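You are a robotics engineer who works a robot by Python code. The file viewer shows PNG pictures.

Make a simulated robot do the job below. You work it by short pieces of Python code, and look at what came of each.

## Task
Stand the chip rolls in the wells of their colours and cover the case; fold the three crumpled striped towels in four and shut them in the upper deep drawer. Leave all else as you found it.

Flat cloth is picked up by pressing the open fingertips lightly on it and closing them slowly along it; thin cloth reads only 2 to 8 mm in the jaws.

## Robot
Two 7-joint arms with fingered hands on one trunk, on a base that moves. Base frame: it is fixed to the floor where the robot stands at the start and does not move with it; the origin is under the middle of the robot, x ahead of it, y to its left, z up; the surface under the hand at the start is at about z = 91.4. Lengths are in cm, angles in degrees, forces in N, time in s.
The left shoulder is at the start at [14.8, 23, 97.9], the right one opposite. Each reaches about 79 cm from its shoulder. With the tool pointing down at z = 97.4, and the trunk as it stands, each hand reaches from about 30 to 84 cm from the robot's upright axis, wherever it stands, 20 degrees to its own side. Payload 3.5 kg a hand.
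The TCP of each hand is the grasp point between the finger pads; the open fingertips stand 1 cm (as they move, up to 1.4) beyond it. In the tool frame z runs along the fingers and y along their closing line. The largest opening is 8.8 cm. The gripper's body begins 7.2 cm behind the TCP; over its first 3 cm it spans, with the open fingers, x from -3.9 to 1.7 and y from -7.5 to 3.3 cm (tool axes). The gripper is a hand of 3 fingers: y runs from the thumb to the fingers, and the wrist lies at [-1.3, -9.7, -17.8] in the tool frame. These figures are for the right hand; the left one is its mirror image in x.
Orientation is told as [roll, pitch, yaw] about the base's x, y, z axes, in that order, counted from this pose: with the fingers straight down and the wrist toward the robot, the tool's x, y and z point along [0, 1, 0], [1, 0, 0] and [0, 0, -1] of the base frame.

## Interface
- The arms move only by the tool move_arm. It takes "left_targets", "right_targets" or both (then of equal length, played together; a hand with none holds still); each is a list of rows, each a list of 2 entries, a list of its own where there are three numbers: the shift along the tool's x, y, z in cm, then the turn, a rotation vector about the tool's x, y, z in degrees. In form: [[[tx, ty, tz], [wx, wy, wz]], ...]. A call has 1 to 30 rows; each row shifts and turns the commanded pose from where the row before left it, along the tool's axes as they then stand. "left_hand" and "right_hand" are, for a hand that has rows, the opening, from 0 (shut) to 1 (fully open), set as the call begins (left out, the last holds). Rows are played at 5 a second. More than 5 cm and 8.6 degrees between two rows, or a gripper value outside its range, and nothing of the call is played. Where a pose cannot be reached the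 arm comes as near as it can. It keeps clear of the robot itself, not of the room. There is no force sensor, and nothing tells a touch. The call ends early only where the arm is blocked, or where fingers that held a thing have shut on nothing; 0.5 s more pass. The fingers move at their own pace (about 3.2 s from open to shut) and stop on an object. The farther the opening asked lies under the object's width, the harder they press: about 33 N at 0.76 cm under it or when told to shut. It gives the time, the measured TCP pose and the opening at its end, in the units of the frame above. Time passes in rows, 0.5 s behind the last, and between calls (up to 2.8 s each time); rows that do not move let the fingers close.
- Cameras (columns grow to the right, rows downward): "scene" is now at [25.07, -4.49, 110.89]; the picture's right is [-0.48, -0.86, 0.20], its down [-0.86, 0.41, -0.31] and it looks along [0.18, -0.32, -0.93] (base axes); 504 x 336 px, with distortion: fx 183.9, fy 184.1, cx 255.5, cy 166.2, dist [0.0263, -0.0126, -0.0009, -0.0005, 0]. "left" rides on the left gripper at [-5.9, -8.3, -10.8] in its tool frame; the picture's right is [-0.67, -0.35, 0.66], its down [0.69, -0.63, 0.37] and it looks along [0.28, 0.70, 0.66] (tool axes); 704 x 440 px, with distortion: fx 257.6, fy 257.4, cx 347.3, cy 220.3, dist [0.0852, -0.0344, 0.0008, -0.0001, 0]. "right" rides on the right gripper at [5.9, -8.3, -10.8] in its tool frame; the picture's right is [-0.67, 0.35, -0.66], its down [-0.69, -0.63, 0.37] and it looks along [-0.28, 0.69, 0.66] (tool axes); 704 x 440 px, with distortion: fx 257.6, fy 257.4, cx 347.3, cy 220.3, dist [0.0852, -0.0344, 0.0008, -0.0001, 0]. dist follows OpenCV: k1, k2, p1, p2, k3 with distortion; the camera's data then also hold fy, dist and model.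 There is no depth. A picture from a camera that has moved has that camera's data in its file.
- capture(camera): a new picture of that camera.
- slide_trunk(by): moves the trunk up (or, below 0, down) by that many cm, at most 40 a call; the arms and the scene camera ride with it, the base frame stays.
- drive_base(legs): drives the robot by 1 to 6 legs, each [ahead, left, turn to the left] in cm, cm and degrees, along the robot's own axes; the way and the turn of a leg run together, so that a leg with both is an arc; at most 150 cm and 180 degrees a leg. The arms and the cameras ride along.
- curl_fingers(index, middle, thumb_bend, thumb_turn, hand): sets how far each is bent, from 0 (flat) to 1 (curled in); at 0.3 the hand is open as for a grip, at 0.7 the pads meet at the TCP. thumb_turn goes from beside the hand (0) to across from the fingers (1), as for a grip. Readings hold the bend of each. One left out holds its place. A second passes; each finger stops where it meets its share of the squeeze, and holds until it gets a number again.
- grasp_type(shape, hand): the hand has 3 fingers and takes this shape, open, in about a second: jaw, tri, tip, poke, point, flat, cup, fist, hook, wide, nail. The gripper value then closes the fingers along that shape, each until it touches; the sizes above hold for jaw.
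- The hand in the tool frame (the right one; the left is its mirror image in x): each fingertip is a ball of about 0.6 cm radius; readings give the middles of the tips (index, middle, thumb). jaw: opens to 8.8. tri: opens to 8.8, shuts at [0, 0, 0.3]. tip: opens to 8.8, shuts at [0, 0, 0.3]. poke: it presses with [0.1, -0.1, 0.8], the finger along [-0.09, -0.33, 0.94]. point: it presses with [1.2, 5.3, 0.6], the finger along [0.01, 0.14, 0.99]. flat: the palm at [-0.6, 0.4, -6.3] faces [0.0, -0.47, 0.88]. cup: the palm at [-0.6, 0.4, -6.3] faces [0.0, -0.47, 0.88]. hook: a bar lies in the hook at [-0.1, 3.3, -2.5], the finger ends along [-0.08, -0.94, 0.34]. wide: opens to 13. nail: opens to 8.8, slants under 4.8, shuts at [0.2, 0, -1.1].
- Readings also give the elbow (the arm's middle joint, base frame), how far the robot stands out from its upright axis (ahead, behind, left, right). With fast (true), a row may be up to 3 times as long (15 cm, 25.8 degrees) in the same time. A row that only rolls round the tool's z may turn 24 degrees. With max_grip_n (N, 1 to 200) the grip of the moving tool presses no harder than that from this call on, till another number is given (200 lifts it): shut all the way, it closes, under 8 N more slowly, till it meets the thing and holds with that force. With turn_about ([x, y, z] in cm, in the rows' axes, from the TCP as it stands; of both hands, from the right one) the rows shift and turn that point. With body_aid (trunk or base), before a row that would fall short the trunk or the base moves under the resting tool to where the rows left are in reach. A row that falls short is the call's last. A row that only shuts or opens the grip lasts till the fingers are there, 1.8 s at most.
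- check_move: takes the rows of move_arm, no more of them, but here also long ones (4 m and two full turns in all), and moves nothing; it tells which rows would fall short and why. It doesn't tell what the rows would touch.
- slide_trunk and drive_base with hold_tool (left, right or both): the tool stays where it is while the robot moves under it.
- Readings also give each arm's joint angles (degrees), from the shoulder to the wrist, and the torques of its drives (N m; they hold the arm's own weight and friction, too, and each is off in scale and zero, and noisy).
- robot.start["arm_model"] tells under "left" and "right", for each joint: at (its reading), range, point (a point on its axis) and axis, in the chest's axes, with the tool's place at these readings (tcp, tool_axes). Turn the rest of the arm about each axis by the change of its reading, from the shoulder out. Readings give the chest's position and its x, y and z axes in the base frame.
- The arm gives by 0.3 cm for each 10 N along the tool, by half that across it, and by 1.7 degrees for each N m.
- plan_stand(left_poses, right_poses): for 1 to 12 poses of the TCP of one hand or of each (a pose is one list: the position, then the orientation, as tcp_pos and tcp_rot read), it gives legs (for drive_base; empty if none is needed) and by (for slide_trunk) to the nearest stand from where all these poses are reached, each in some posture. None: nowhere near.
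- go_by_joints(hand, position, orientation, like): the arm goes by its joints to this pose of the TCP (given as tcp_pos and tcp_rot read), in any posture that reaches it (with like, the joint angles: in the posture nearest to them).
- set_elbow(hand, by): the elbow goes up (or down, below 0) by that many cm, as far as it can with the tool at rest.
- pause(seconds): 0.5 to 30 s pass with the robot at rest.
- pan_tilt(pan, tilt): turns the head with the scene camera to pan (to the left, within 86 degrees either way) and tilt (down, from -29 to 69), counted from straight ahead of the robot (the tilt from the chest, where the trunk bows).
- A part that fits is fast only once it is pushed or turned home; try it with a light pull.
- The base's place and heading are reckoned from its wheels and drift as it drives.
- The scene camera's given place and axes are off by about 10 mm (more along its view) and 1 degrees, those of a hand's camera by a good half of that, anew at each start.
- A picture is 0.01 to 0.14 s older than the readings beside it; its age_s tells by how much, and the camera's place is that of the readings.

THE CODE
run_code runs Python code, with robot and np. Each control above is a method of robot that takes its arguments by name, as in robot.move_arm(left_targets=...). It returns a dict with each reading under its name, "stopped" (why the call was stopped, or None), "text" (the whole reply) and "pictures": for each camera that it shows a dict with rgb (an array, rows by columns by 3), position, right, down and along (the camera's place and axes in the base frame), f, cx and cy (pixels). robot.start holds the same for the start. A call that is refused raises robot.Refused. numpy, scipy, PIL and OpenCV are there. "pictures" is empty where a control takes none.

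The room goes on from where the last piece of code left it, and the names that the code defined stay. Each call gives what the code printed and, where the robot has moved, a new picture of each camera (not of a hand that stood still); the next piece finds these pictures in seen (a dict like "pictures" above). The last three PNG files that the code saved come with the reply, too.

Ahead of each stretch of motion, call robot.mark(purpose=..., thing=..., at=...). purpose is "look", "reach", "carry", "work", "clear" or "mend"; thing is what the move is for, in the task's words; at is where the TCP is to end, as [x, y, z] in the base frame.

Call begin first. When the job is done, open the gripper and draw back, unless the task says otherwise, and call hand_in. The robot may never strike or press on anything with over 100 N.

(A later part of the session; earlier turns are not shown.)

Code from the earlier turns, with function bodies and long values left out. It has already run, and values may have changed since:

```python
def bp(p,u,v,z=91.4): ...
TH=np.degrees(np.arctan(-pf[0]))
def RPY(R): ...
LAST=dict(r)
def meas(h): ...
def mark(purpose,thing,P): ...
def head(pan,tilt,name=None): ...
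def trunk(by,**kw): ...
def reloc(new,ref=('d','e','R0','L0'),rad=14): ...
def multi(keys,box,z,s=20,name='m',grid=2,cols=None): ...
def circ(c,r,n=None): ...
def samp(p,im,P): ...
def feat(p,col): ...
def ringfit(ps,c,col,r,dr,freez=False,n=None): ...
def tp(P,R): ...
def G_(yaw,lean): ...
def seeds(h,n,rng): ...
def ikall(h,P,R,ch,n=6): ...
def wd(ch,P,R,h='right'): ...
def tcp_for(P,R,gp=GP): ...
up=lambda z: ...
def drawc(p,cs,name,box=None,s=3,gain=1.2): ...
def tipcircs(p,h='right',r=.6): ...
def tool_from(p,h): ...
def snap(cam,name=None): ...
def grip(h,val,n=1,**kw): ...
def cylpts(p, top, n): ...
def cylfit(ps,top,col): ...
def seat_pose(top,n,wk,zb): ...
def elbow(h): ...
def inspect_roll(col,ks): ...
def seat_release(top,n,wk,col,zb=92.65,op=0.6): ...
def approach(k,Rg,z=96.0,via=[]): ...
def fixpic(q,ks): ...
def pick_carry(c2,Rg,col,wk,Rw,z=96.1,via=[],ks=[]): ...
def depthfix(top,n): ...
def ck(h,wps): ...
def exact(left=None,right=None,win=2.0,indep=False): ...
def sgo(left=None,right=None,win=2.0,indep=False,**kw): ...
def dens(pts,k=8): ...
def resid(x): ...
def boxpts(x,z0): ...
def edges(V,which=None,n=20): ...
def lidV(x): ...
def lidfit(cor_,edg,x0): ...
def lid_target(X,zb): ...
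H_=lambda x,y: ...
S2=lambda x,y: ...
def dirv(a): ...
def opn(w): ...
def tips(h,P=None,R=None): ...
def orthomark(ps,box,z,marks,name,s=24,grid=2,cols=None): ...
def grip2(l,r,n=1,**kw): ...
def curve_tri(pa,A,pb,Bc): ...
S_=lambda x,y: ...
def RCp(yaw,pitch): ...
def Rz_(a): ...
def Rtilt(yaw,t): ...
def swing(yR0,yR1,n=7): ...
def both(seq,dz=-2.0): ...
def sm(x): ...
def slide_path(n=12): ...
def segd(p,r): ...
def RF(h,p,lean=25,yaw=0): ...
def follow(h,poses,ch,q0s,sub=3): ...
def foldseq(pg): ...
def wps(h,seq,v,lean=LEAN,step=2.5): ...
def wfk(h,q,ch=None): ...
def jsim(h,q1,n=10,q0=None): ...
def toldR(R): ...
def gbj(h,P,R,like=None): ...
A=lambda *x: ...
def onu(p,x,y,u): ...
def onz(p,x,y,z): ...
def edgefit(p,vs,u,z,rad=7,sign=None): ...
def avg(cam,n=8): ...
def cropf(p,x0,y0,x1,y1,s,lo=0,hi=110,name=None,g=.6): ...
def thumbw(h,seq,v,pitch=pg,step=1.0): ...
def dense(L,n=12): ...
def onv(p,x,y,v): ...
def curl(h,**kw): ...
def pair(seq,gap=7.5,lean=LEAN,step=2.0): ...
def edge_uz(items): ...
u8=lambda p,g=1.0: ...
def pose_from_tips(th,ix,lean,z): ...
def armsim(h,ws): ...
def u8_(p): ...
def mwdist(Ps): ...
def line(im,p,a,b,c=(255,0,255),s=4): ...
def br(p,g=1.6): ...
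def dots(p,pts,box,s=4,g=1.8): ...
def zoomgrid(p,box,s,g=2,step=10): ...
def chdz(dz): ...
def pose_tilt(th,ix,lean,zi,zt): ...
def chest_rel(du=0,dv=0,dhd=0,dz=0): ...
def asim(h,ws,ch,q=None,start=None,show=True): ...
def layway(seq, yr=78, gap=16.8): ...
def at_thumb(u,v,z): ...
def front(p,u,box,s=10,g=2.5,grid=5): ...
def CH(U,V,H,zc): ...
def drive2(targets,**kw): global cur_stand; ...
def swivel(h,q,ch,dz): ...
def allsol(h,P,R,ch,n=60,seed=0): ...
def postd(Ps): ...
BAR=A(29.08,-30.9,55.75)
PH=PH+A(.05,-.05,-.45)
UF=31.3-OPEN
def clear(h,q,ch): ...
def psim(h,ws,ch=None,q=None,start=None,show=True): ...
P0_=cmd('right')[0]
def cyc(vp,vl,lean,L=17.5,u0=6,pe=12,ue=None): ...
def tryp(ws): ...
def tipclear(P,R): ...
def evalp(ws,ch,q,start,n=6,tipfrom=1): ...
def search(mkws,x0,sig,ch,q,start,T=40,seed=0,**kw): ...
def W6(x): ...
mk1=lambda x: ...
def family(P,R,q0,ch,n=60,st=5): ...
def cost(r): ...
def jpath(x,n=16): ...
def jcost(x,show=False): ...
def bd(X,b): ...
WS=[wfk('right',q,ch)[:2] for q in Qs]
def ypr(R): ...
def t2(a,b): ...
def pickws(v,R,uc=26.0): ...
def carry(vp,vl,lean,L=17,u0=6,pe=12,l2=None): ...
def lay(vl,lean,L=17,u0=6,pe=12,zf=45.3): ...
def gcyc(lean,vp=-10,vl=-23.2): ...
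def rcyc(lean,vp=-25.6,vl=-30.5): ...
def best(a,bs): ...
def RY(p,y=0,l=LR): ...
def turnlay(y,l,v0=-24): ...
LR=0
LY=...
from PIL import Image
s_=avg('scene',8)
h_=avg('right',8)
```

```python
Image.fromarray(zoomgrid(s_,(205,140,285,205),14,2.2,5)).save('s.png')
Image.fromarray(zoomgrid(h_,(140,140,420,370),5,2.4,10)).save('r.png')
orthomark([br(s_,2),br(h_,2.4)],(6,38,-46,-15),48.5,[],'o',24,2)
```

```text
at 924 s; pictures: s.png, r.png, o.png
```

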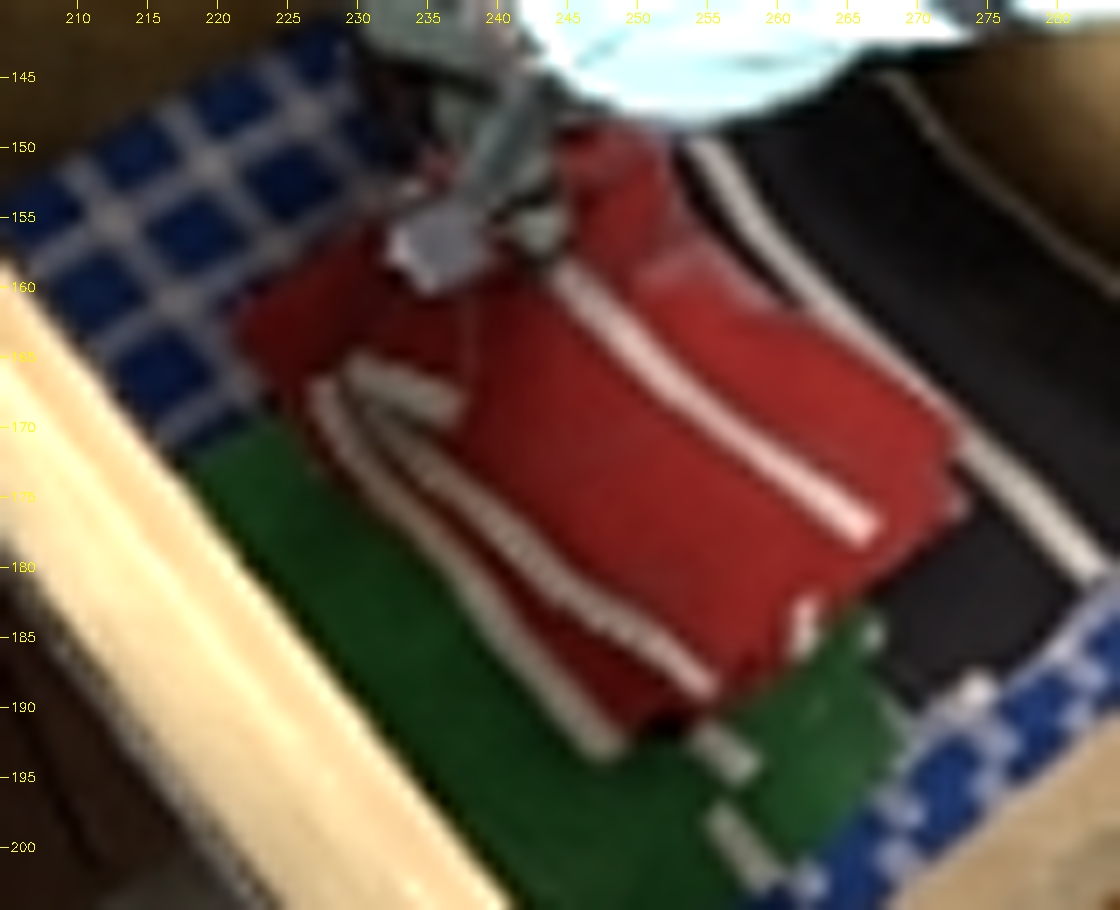

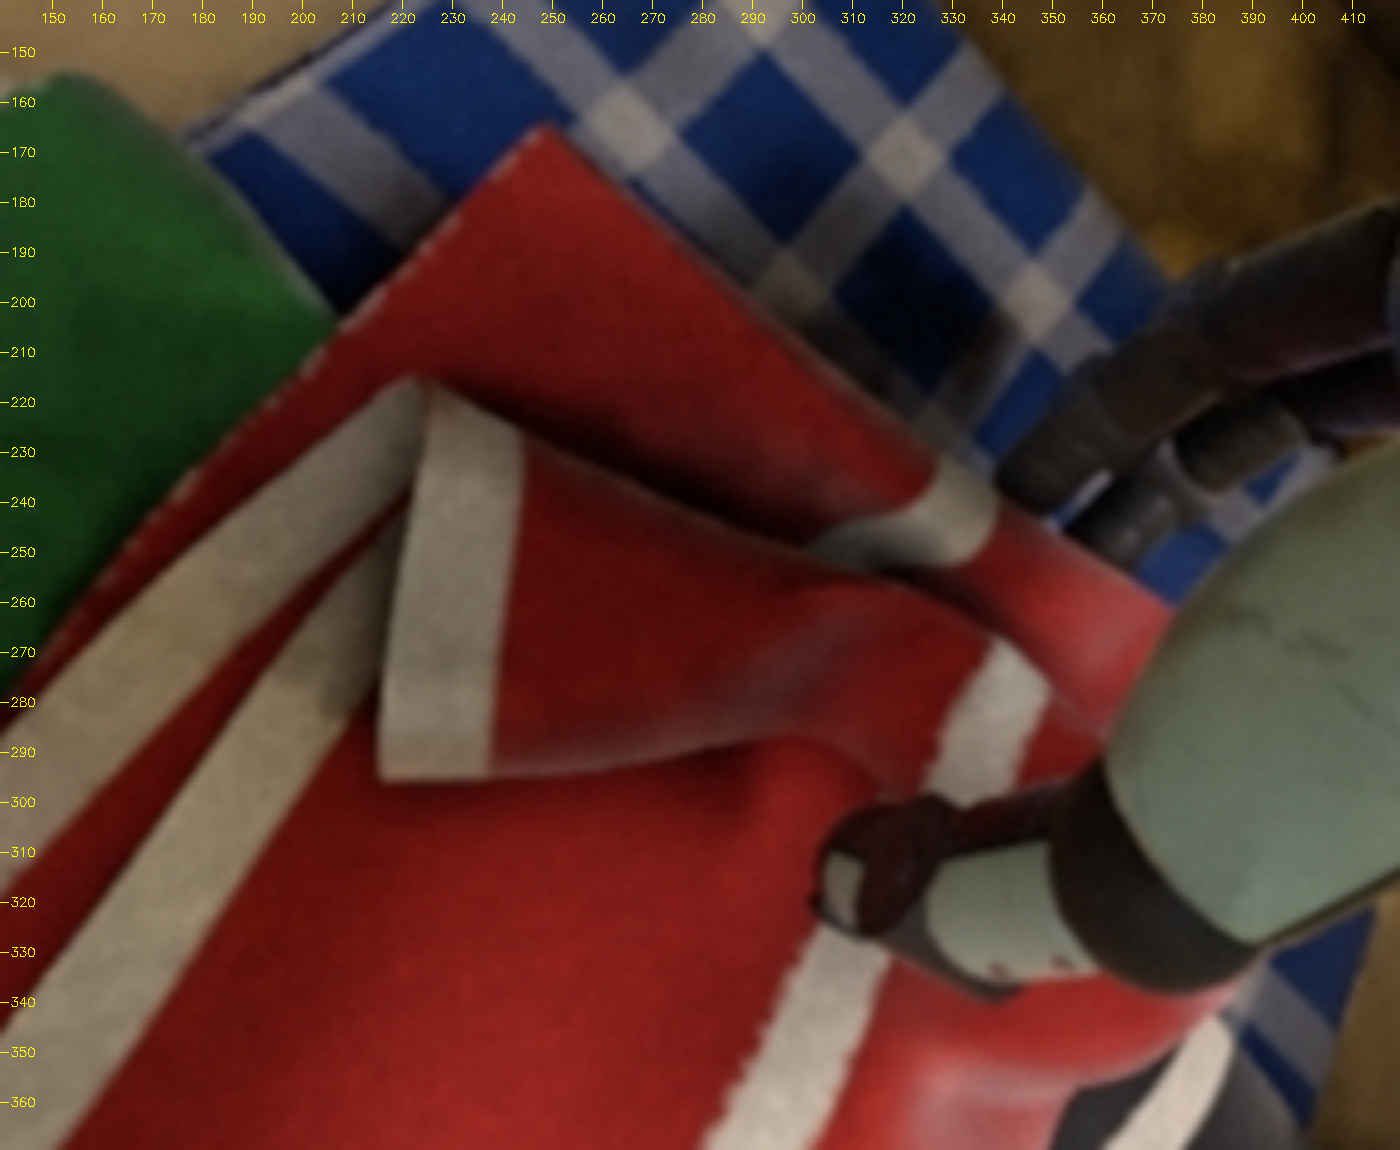

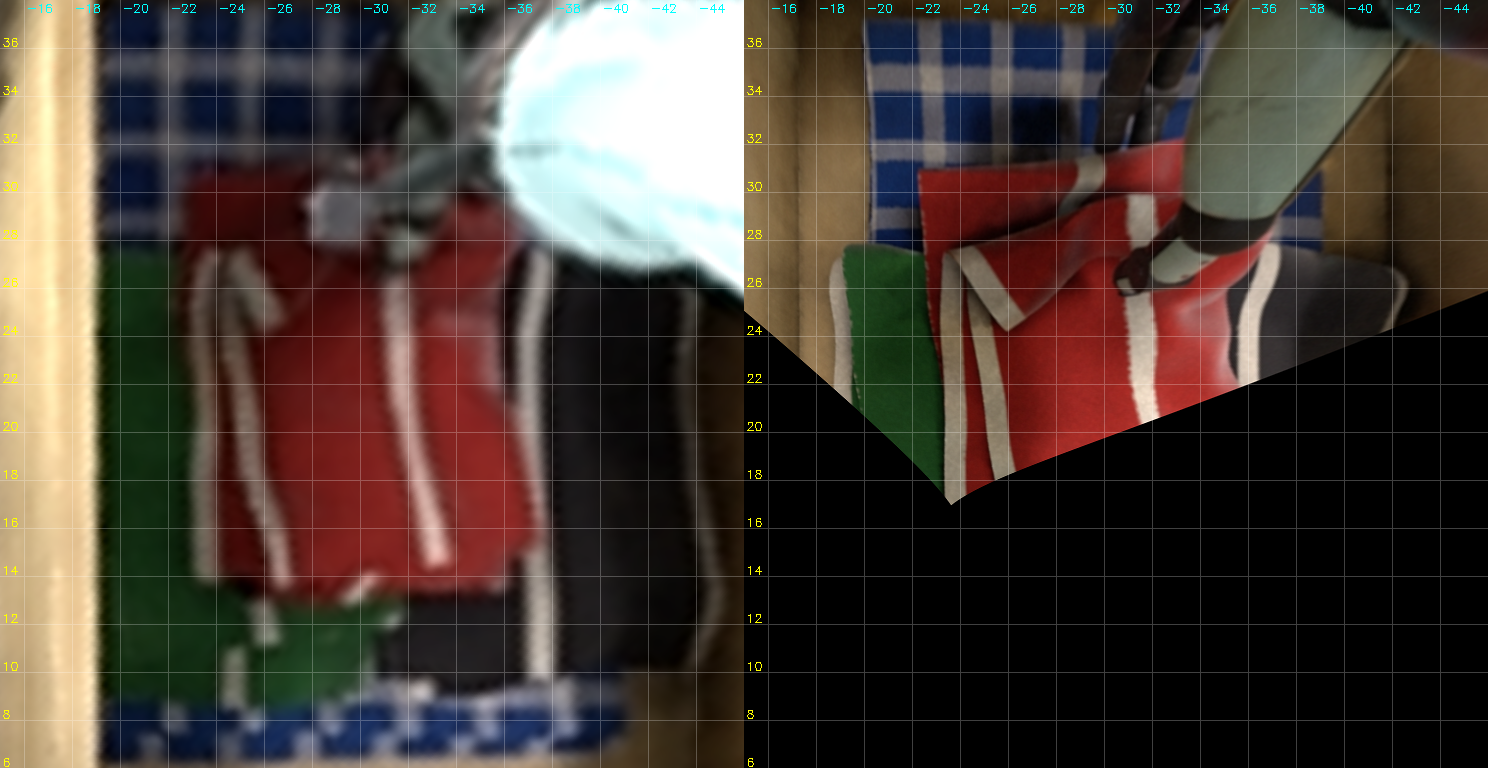

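```python
print('tip',t2((236.8,169.6),(215.5,295.5)))
print('tip in',t2((237.6,167.6),(238,295)))
print('hinge',t2((228.3,166.2),(223.5,215)))
print('hinge in',t2((231,164.3),(244.5,226)))
print('lower corner',t2((220.8,162.8),(248.5,164)))
print('thumb',t2((243,158.3),(308,318)),tips('right')[2])
print(h_['position'],s_['position'],LR,TH)
for z in (48,49,50,51):
    print(z,[np.round(bp(h_,*p,z),1) for p in [(215.5,295.5),(223.5,215),(248.5,164),(270,290),(298,286),(310,253),(340,268)]])
```

```text
tip (array([ 24.1 , -25.93,  48.96]), 0.05)
tip in (array([ 24.75, -26.8 ,  48.64]), 0.03)
hinge (array([ 26.42, -23.59,  51.17]), 0.17)
hinge in (array([ 26.15, -24.56,  52.16]), 0.3)
lower corner (array([ 29.74, -22.46,  50.26]), 0.13)
thumb (array([ 25.46, -29.88,  51.33]), 0.26) [ 25.85 -30.46  50.45]
[ 22.35 -24.    63.38] [ -2.63  -7.58 113.45] 0 0.0
48 [array([ 24.2, -26. ,  48. ]), array([ 27.7, -23.4,  48. ]), array([ 31.2, -22.2,  48. ]), array([ 26.1, -28.2,  48. ]), array([ 27.3, -29.4,  48. ]), array([ 29.4, -28.8,  48. ]), array([ 30.1, -31.3,  48. ])]
49 [array([ 24.1, -25.9,  49. ]), array([ 27.3, -23.4,  49. ]), array([ 30.6, -22.3,  49. ]), array([ 25.8, -27.9,  49. ]), array([ 26.9, -29.1,  49. ]), array([ 29. , -28.5,  49. ]), array([ 29.6, -30.8,  49. ])]
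50 [array([ 24. , -25.7,  50. ]), array([ 27. , -23.5,  50. ]), array([ 30. , -22.4,  50. ]), array([ 25.6, -27.6,  50. ]), array([ 26.6, -28.7,  50. ]), array([ 28.5, -28.2,  50. ]), array([ 29.1, -30.4,  50. ])]
51 [array([ 23.9, -25.6,  51. ]), array([ 26.6, -23.5,  51. ]), array([ 29.5, -22.6,  51. ]), array([ 25.3, -27.3,  51. ]), array([ 26.3, -28.4,  51. ]), array([ 28.1, -27.9,  51. ]), array([ 28.6, -29.9,  51. ])]
at 924 s; pictures: none, as the robot has not moved
```

```python
P,R=meas('right');T=(tips('right')-P)@R;print(T)
def at_thumb(X,R): return A(*X)-R@T[2]
for p,l in ((-5,0),(-10,0),(-10,10),(-15,10)):
    Rn=RY(p,0,l)
    ws=[(A(28.7,-30.2,52.2),RY(4,0,0)),(at_thumb((22.8,-27.1,51.3),Rn),Rn),(at_thumb((22.8,-27.1,49.4),Rn),Rn),(at_thumb((29.3,-24.6,50.3),Rn),Rn)]
    print(p,l,np.round((Rn@T.T).T-Rn@T[2],1).tolist());psim('right',ws)
```

```text
[[ 0.49  2.8   0.36]
 [-0.92  2.81  0.32]
 [-0.06 -2.94  0.3 ]]
-5 0 [[5.7, 0.5, 0.4], [5.7, -0.9, 0.5], [0.0, 0.0, 0.0]]
[ 28.7 -30.2  52.2] [  91   36 -107   68   57  -28   70] el [  0. -39.  90.] 0.01 [(2.5, 'collar', 'cab'), (4.5, 'wr', 'cab')]
[ 25.7 -27.   51.9] [ 77  42 -92  83  26 -40  91] el [ -5. -42.  85.] 0.01 [(2.5, 'cam', 'lwall'), (4.9, 'fore', 'front')]
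[ 25.7 -27.   50. ] [ 76  40 -92  79  23 -38  91] el [ -5. -41.  84.] 0.0 [(2.5, 'cam', 'lwall'), (4.8, 'fore', 'front')]
[ 32.2 -24.5  50.9] [ 83  28 -96  62  34 -32  84] el [  0. -36.  85.] 0.03 [(0.0, 'cam', 'lwall'), (2.9, 'collar', 'cab')]
-10 0 [[5.7, 0.5, 0.9], [5.7, -0.9, 1.0], [0.0, 0.0, 0.0]]
[ 28.7 -30.2  52.2] [  91   36 -107   68   57  -28   70] el [  0. -39.  90.] 0.01 [(2.5, 'collar', 'cab'), (4.5, 'wr', 'cab')]
[ 25.6 -27.   52.1] [ 72  43 -87  85  16 -41  95] el [ -6. -42.  84.] 0.01 [(2.5, 'cam', 'lwall'), (3.0, 'fore', 'front')]
[ 25.6 -27.   50.2] [ 70  41 -87  81  13 -38  95] el [ -7. -41.  83.] 0.0 [(1.8, 'fore', 'front'), (1.8, 'fore', 'frontin')]
[ 32.1 -24.5  51.1] [ 78  30 -90  65  21 -33  90] el [ -1. -37.  83.] 0.03 [(0.0, 'cam', 'lwall'), (4.1, 'collar', 'cab')]
-10 10 [[5.6, 0.6, 1.0], [5.7, -0.8, 0.8], [0.0, 0.0, -0.0]]
[ 28.7 -30.2  52.2] [  91   36 -107   68   57  -28   70] el [  0. -39.  90.] 0.01 [(2.5, 'collar', 'cab'), (4.5, 'wr', 'cab')]
[ 25.6 -27.1  52.1] [ 69  45 -83  82  18 -26  87] el [ -8. -43.  83.] 0.01 [(2.3, 'fore', 'front'), (2.5, 'fore', 'frontin')]
[ 25.6 -27.1  50.2] [ 67  42 -82  78  15 -23  87] el [ -8. -42.  82.] 0.0 [(1.0, 'fore', 'frontin'), (1.1, 'fore', 'front')]
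[ 32.1 -24.6  51.1] [ 77  32 -89  62  24 -19  84] el [ -2. -38.  83.] 0.03 [(1.6, 'fore', 'front'), (1.6, 'fore', 'frontin')]
-15 10 [[5.5, 0.6, 1.5], [5.6, -0.8, 1.3], [0.0, 0.0, 0.0]]
[ 28.7 -30.2  52.2] [  91   36 -107   68   57  -28   70] el [  0. -39.  90.] 0.01 [(2.5, 'collar', 'cab'), (4.5, 'wr', 'cab')]
[ 25.6 -27.1  52.4] [ 63  45 -76  83   6 -25  90] el [-10. -43.  81.] 0.01 [(0.3, 'fore', 'front'), (0.5, 'fore', 'frontin')]
[ 25.6 -27.1  50.5] [ 61  42 -75  79   3 -23  89] el [-10. -42.  80.] 0.01 [(-1.0, 'fore', 'front'), (-0.8, 'fore', 'frontin')]
[ 32.1 -24.6  51.4] [ 71  32 -80  65  10 -19  88] el [ -4. -38.  81.] 0.03 [(-0.4, 'fore', 'front'), (-0.4, 'fore', 'frontin')]
at 924 s; pictures: none, as the robot has not moved
```

```python
for p,y,l in ((-5,15,0),(-5,15,6),(-6,22,4),(-4,10,8),(-8,20,0)):
    Rn=RY(p,y,l)
    ws=[(A(28.7,-30.2,52.2),RY(4,0,0)),(at_thumb((22.8,-27.1,51.3),Rn),Rn),(at_thumb((22.8,-27.1,49.4),Rn),Rn),(at_thumb((29.3,-24.6,50.3),Rn),Rn)]
    print(p,y,l,np.round((Rn@T.T).T-Rn@T[2],1).tolist());psim('right',ws)
```

```text
-5 15 0 [[5.4, 2.0, 0.4], [5.8, 0.7, 0.5], [0.0, 0.0, 0.0]]
[ 28.7 -30.2  52.2] [  91   36 -107   68   57  -28   70] el [  0. -39.  90.] 0.01 [(2.5, 'collar', 'cab'), (4.5, 'wr', 'cab')]
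[ 25.6 -26.3  51.9] [ 80  43 -97  80  29 -24  72] el [ -4. -42.  87.] 0.03 [(3.9, 'collar', 'cab'), (4.2, 'back', 'cab')]
[ 25.6 -26.3  50. ] [ 78  40 -96  76  26 -21  72] el [ -4. -41.  85.] 0.0 [(4.3, 'fore', 'frontin'), (4.4, 'fore', 'front')]
[ 32.1 -23.8  50.9] [  88   27 -107   59   40  -13   69] el [  2. -36.  87.] 0.01 [(2.1, 'cam', 'lwall'), (2.6, 'collar', 'cab')]
-5 15 6 [[5.4, 2.0, 0.5], [5.8, 0.7, 0.4], [0.0, 0.0, 0.0]]
[ 28.7 -30.2  52.2] [  91   36 -107   68   57  -28   70] el [  0. -39.  90.] 0.01 [(2.5, 'collar', 'cab'), (4.5, 'wr', 'cab')]
[ 25.6 -26.3  51.9] [ 82  43 -99  77  36 -14  66] el [ -4. -42.  87.] 0.03 [(3.9, 'collar', 'cab'), (4.2, 'back', 'cab')]
[ 25.6 -26.3  50. ] [ 80  40 -99  73  34 -12  65] el [ -4. -41.  86.] 0.0 [(4.7, 'fore', 'frontin'), (4.9, 'fore', 'front')]
[ 32.1 -23.8  50.9] [  92   26 -117   55   46    0   68] el [  3. -35.  88.] 0.02 [(2.4, 'collar', 'cab'), (3.3, 'cam', 'lwall')]
-6 22 4 [[5.1, 2.7, 0.6], [5.6, 1.4, 0.5], [0.0, 0.0, 0.0]]
[ 28.7 -30.2  52.2] [  91   36 -107   68   57  -28   70] el [  0. -39.  90.] 0.01 [(2.5, 'collar', 'cab'), (4.5, 'wr', 'cab')]
[ 25.5 -26.   51.9] [  84   42 -103   76   36   -8   59] el [ -3. -42.  88.] 0.03 [(3.9, 'collar', 'cab'), (4.2, 'back', 'cab')]
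[ 25.5 -26.   50. ] [  82   40 -103   72   35   -6   58] el [ -3. -41.  87.] 0.0 [(5.1, 'fore', 'frontin'), (5.3, 'fore', 'front')]
[ 32.  -23.5  50.9] [  93   25 -121   54   43    6   65] el [  3. -34.  88.] 0.01 [(2.4, 'collar', 'cab'), (4.0, 'cam', 'lwall')]
-4 10 8 [[5.5, 1.5, 0.4], [5.8, 0.2, 0.3], [0.0, 0.0, 0.0]]
[ 28.7 -30.2  52.2] [  91   36 -107   68   57  -28   70] el [  0. -39.  90.] 0.01 [(2.5, 'collar', 'cab'), (4.5, 'wr', 'cab')]
[ 25.7 -26.6  51.8] [ 81  43 -98  77  37 -17  70] el [ -4. -42.  87.] 0.03 [(3.9, 'collar', 'cab'), (4.2, 'back', 'cab')]
[ 25.7 -26.6  49.9] [ 79  41 -97  73  35 -14  69] el [ -4. -41.  86.] 0.0 [(4.5, 'fore', 'frontin'), (4.7, 'fore', 'front')]
[ 32.2 -24.1  50.8] [  91   26 -116   55   50   -3   70] el [  2. -35.  88.] 0.02 [(2.4, 'collar', 'cab'), (3.0, 'cam', 'lwall')]
-8 20 0 [[5.2, 2.5, 0.7], [5.6, 1.1, 0.8], [0.0, 0.0, 0.0]]
[ 28.7 -30.2  52.2] [  91   36 -107   68   57  -28   70] el [  0. -39.  90.] 0.01 [(2.5, 'collar', 'cab'), (4.5, 'wr', 'cab')]
[ 25.5 -26.1  52. ] [ 78  44 -95  80  24 -17  68] el [ -5. -43.  86.] 0.0 [(4.0, 'collar', 'cab'), (4.3, 'back', 'cab')]
[ 25.5 -26.1  50.1] [ 76  41 -94  76  22 -15  67] el [ -5. -42.  85.] 0.0 [(3.5, 'fore', 'frontin'), (3.6, 'fore', 'front')]
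[ 32.  -23.6  51. ] [  86   29 -105   59   32   -7   67] el [  1. -36.  86.] 0.03 [(3.0, 'cam', 'lwall'), (3.1, 'collar', 'cab')]
at 924 s; pictures: none, as the robot has not moved
```

```python
Rn=RY(-6,20,4)
hA=h_;sA=s_
mark('mend','red striped towel (corner turned back)',at_thumb((22.6,-27.1,51.2),Rn))
print(LAST['right_bend'])
curl('right',index=0.15,middle=0.15)
P,R=meas('right');T=(tips('right')-P)@R;print(T,np.round((Rn@T.T).T-Rn@T[2],1))
sgo(right=[(A(28.5,-30.1,52.2),RY(5,2,0),.8),(at_thumb((22.6,-27.1,51.2),Rn),Rn,.9)])
s_=avg('scene',6);h_=avg('right',6);print(tips('right'))
Image.fromarray(zoomgrid(h_,(100,110,460,400),4,2.2,10)).save('r.png')
```

```text
[0.5, 0.5, 0.51, 1.0]
right None [0.17, 0.15, 0.47, 0.99] [[0.74, 6.51, -0.54], [-0.87, 7.07, -0.34], [-0.06, -2.94, 0.3]] 7.78
[[ 0.74  6.51 -0.54]
 [-0.87  7.07 -0.34]
 [-0.06 -2.94  0.3 ]] [[8.5 3.9 1.9]
 [9.6 2.6 1.6]
 [0.  0.  0. ]]
right P [ 25.3  -26.09  51.93] rpy [ 3.9  -6.1  19.62] w 7.91 cmd-meas [ 0.01  0.01 -0.12] q [ 81  44 -98  79  35 -14  60]
[[ 31.19 -23.4   53.29]
 [ 32.32 -24.7   52.87]
 [ 22.65 -27.18  51.31]]
at 929 s; pictures: scene, right, r.png
```

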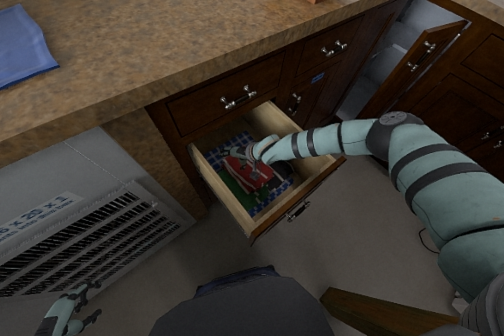

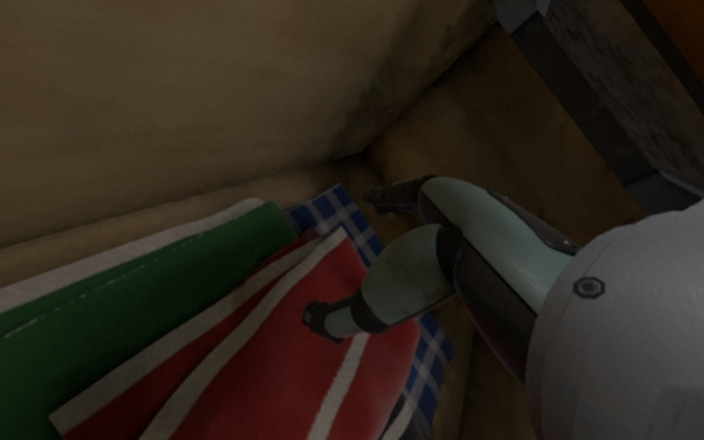

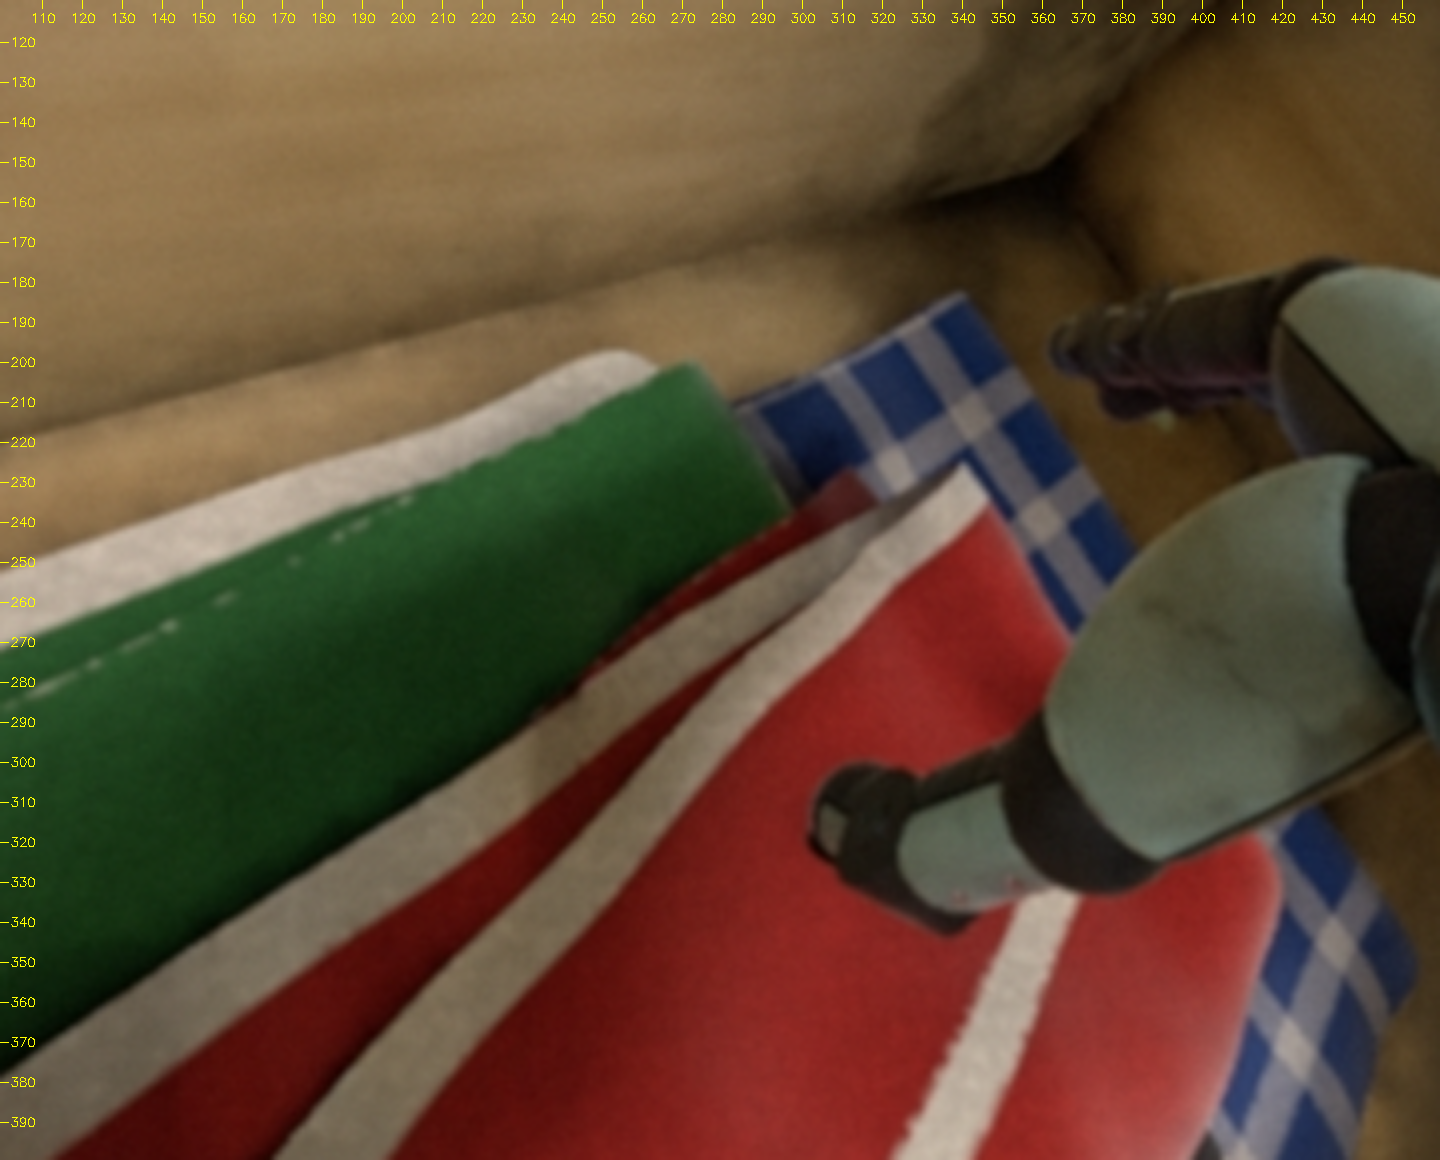

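```python
orthomark([br(s_,2),br(h_,2.4)],(6,38,-46,-15),48.5,[],'o',24,2)
Image.fromarray(zoomgrid(s_,(205,135,305,225),11,2.2,5)).save('s.png')
Image.fromarray(br(h_,2.2)['rgb']).resize((1408,880),Image.LANCZOS).save('r.png')
```

```text
at 929 s; pictures: o.png, s.png, r.png
```

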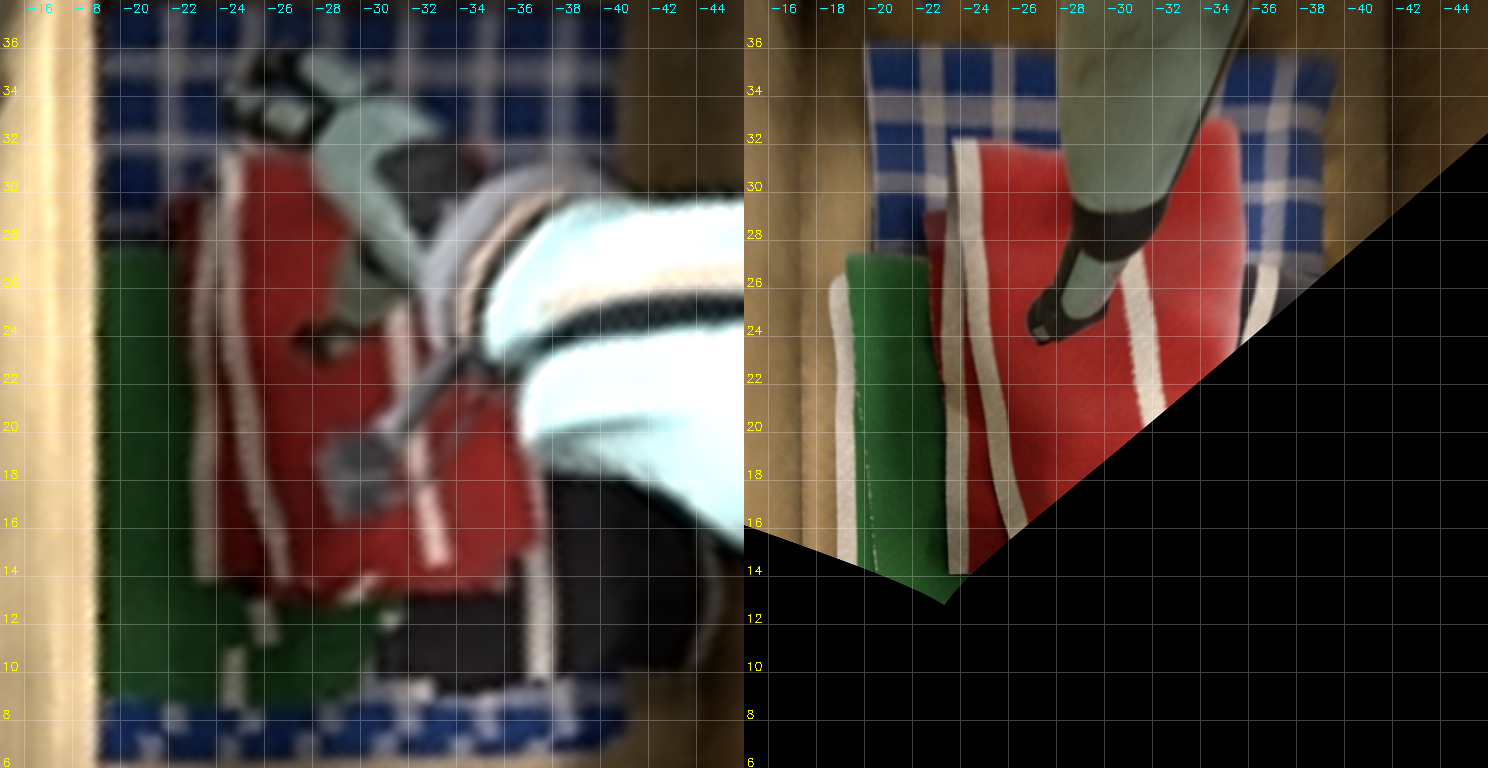

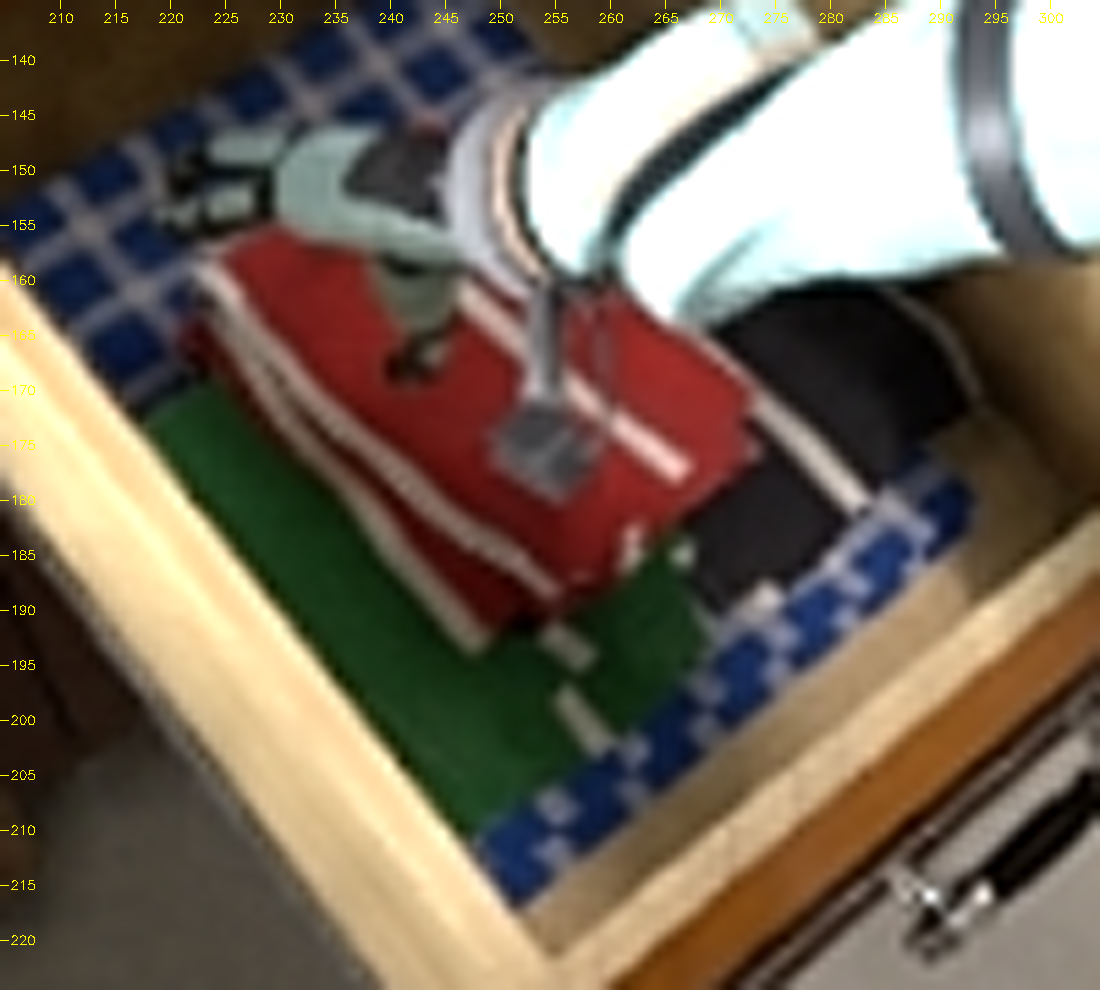

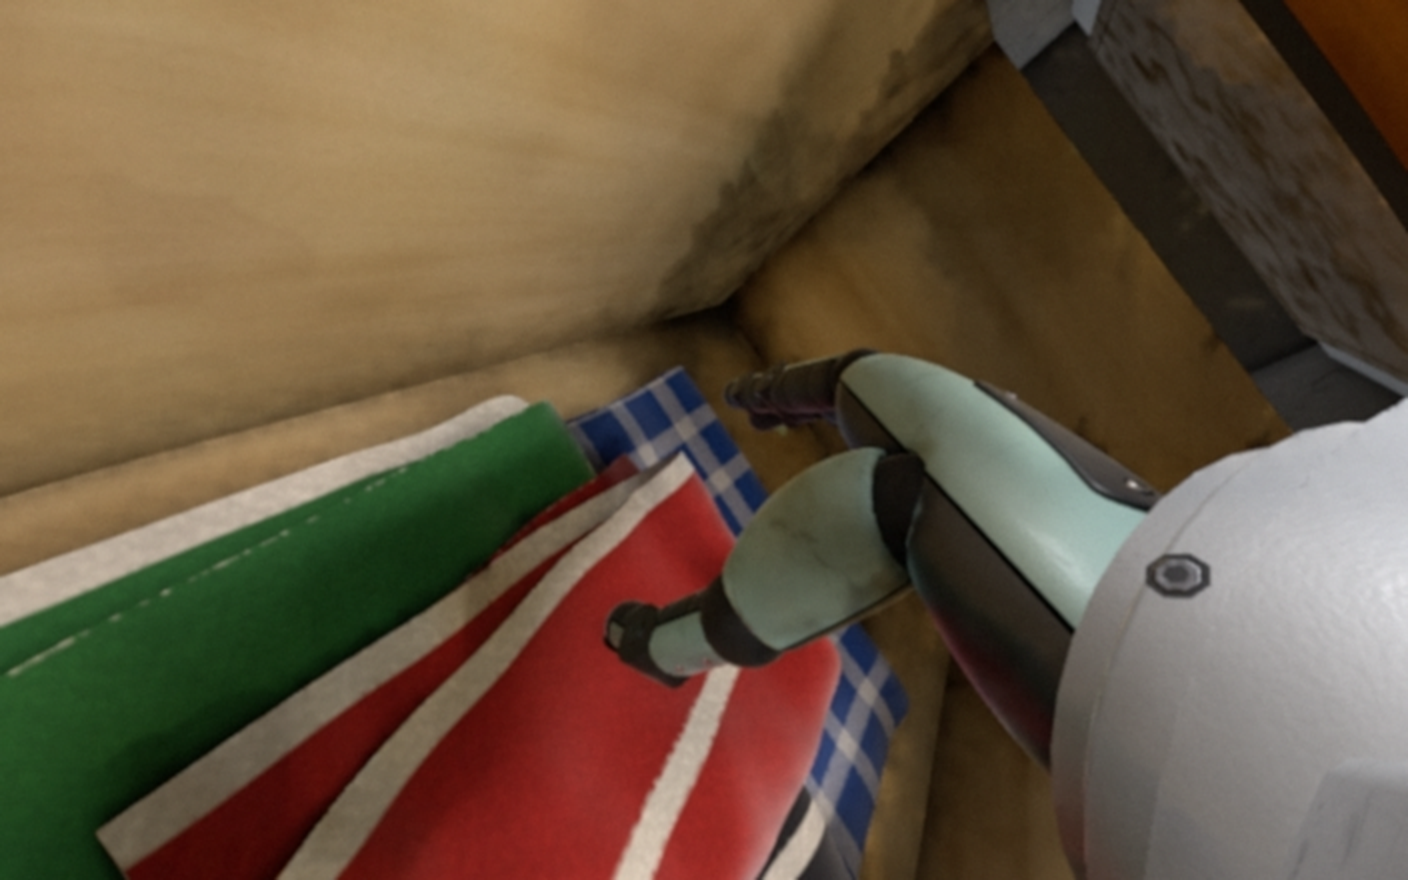

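```python
ws=[(A(17,-27.5,57),RY(8,20,4),1.2)]
print(psim('right',ws))
mark('clear','red striped towel',ws[0][0])
sgo(right=ws)
hB=h_
s_=avg('scene',6);h_=avg('right',6);print(tips('right'))
orthomark([br(s_,2),br(h_,2.0)],(6,38,-46,-15),48.5,[],'o',24,2)
Image.fromarray(br(h_,1.8)['rgb']).resize((1408,880),Image.LANCZOS).save('r.png')
```

```text
[ 17.  -27.5  57. ] [  98   54 -115  101   54  -24   62] el [ -4. -45.  96.] 0.0 [(3.9, 'cam', 'frontin'), (4.6, 'cam', 'front')]
(array([  97.99,   53.94, -114.74,  100.54,   53.67,  -23.93,   62.16]), 0.002024163216080193, 3.9)
right P [ 16.95 -27.55  57.15] rpy [ 3.9   7.9  19.82] w 8.11 cmd-meas [ 0.05  0.05 -0.15] q [  99   55 -114  102   52  -25   64]
[[ 23.15 -24.72  56.97]
 [ 24.01 -26.13  56.4 ]
 [ 14.28 -28.67  57.29]]
at 932 s; pictures: scene, right, o.png, r.png
```

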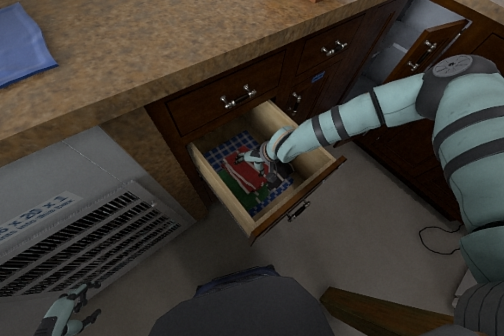

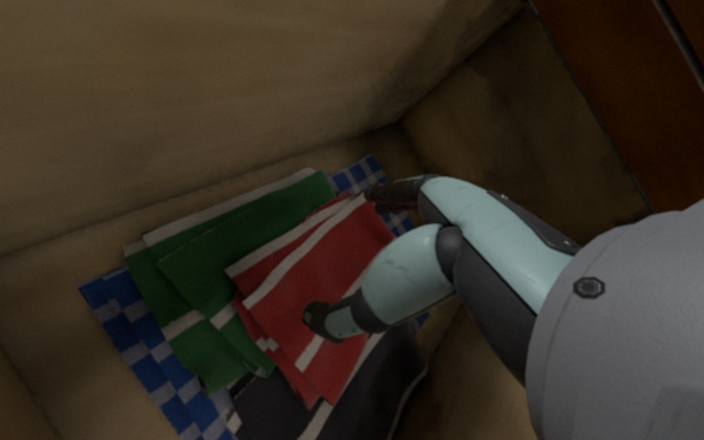

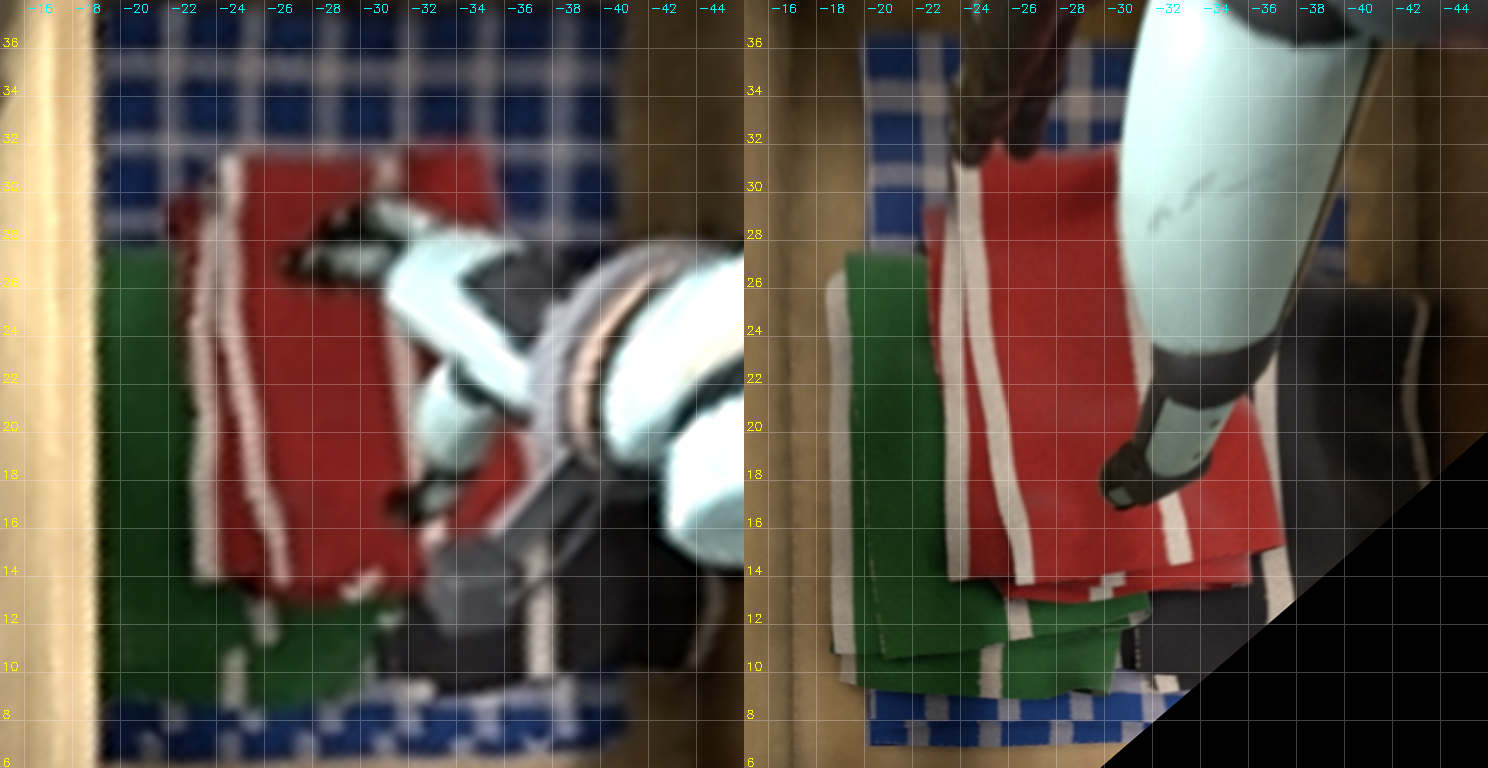

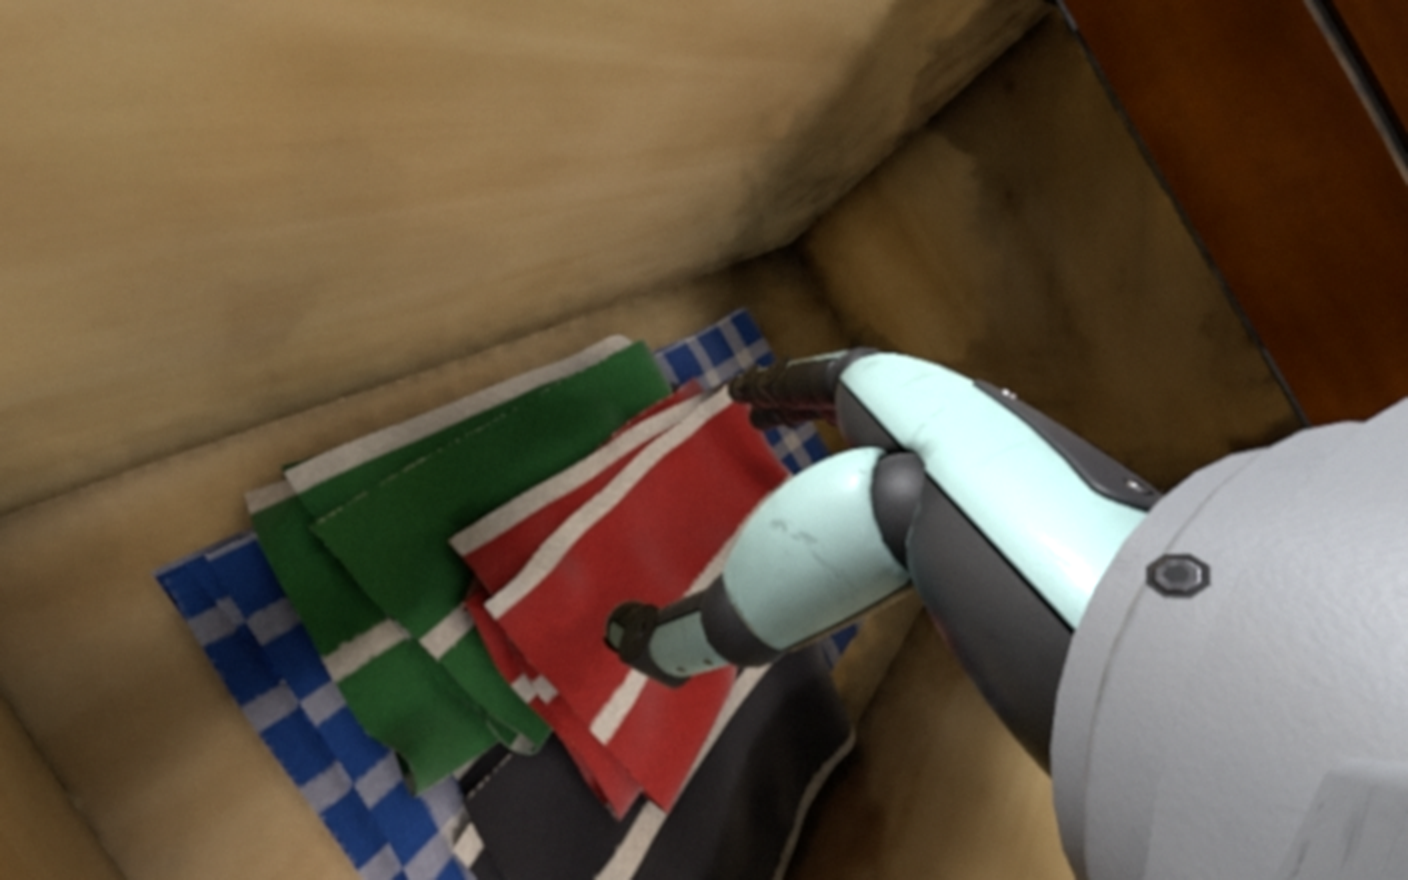

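```python
h_=avg('right',12)
Image.fromarray(zoomgrid(h_,(195,225,365,425),6,2.0,10)).save('r.png')
print([np.round(w[0],1) for w in WS]);print([np.round(RPY(w[1])) for w in WS]);print(P0_,PH,UF,BAR)
```

```text
[array([ -4.5, -30.2,  58.2]), array([ -6. , -35.7,  58.2]), array([ -7.3, -41.1,  59.2]), array([ -8. , -46.1,  60.7]), array([ -8. , -50.2,  62.6]), array([ -6.6, -53.2,  64.5]), array([ -4. , -54.9,  66.2]), array([ -0.7, -55.6,  67.9]), array([  2.6, -55.5,  69.7]), array([  5.5, -55. ,  71.5]), array([  7.8, -54.4,  73.1]), array([  9.5, -53.9,  74.6]), array([ 11.3, -53.4,  76.2]), array([ 13.2, -52.7,  77.8]), array([ 15.2, -51.7,  79.7]), array([ 17.1, -49.9,  81.7]), array([ 18.6, -47.5,  83.9]), array([ 19.5, -45.1,  86.4]), array([ 19.6, -43.3,  89. ]), array([ 19. , -42.5,  91.5])]
[array([-12., -30.,  -0.]), array([-16., -26.,  -1.]), array([-19., -23.,  -3.]), array([-22., -21.,  -6.]), array([-24., -20.,  -8.]), array([-25., -19.,  -9.]), array([-24., -19.,  -8.]), array([-22., -18.,  -6.]), array([-19., -18.,  -3.]), array([-17., -17.,   1.]), array([-14., -18.,   6.]), array([-13., -20.,  10.]), array([-13., -24.,  15.]), array([-14., -31.,  19.]), array([-16., -39.,  22.]), array([-20., -47.,  26.]), array([-23., -56.,  28.]), array([-24., -66.,  28.]), array([-22., -75.,  23.]), array([ -3., -82.,   0.])]
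[ -2.58 -31.07  54.79] [ 29.42 -31.07  54.79] -0.4533081555753107 [ 29.08 -30.9   55.75]
at 932 s; pictures: r.png
```

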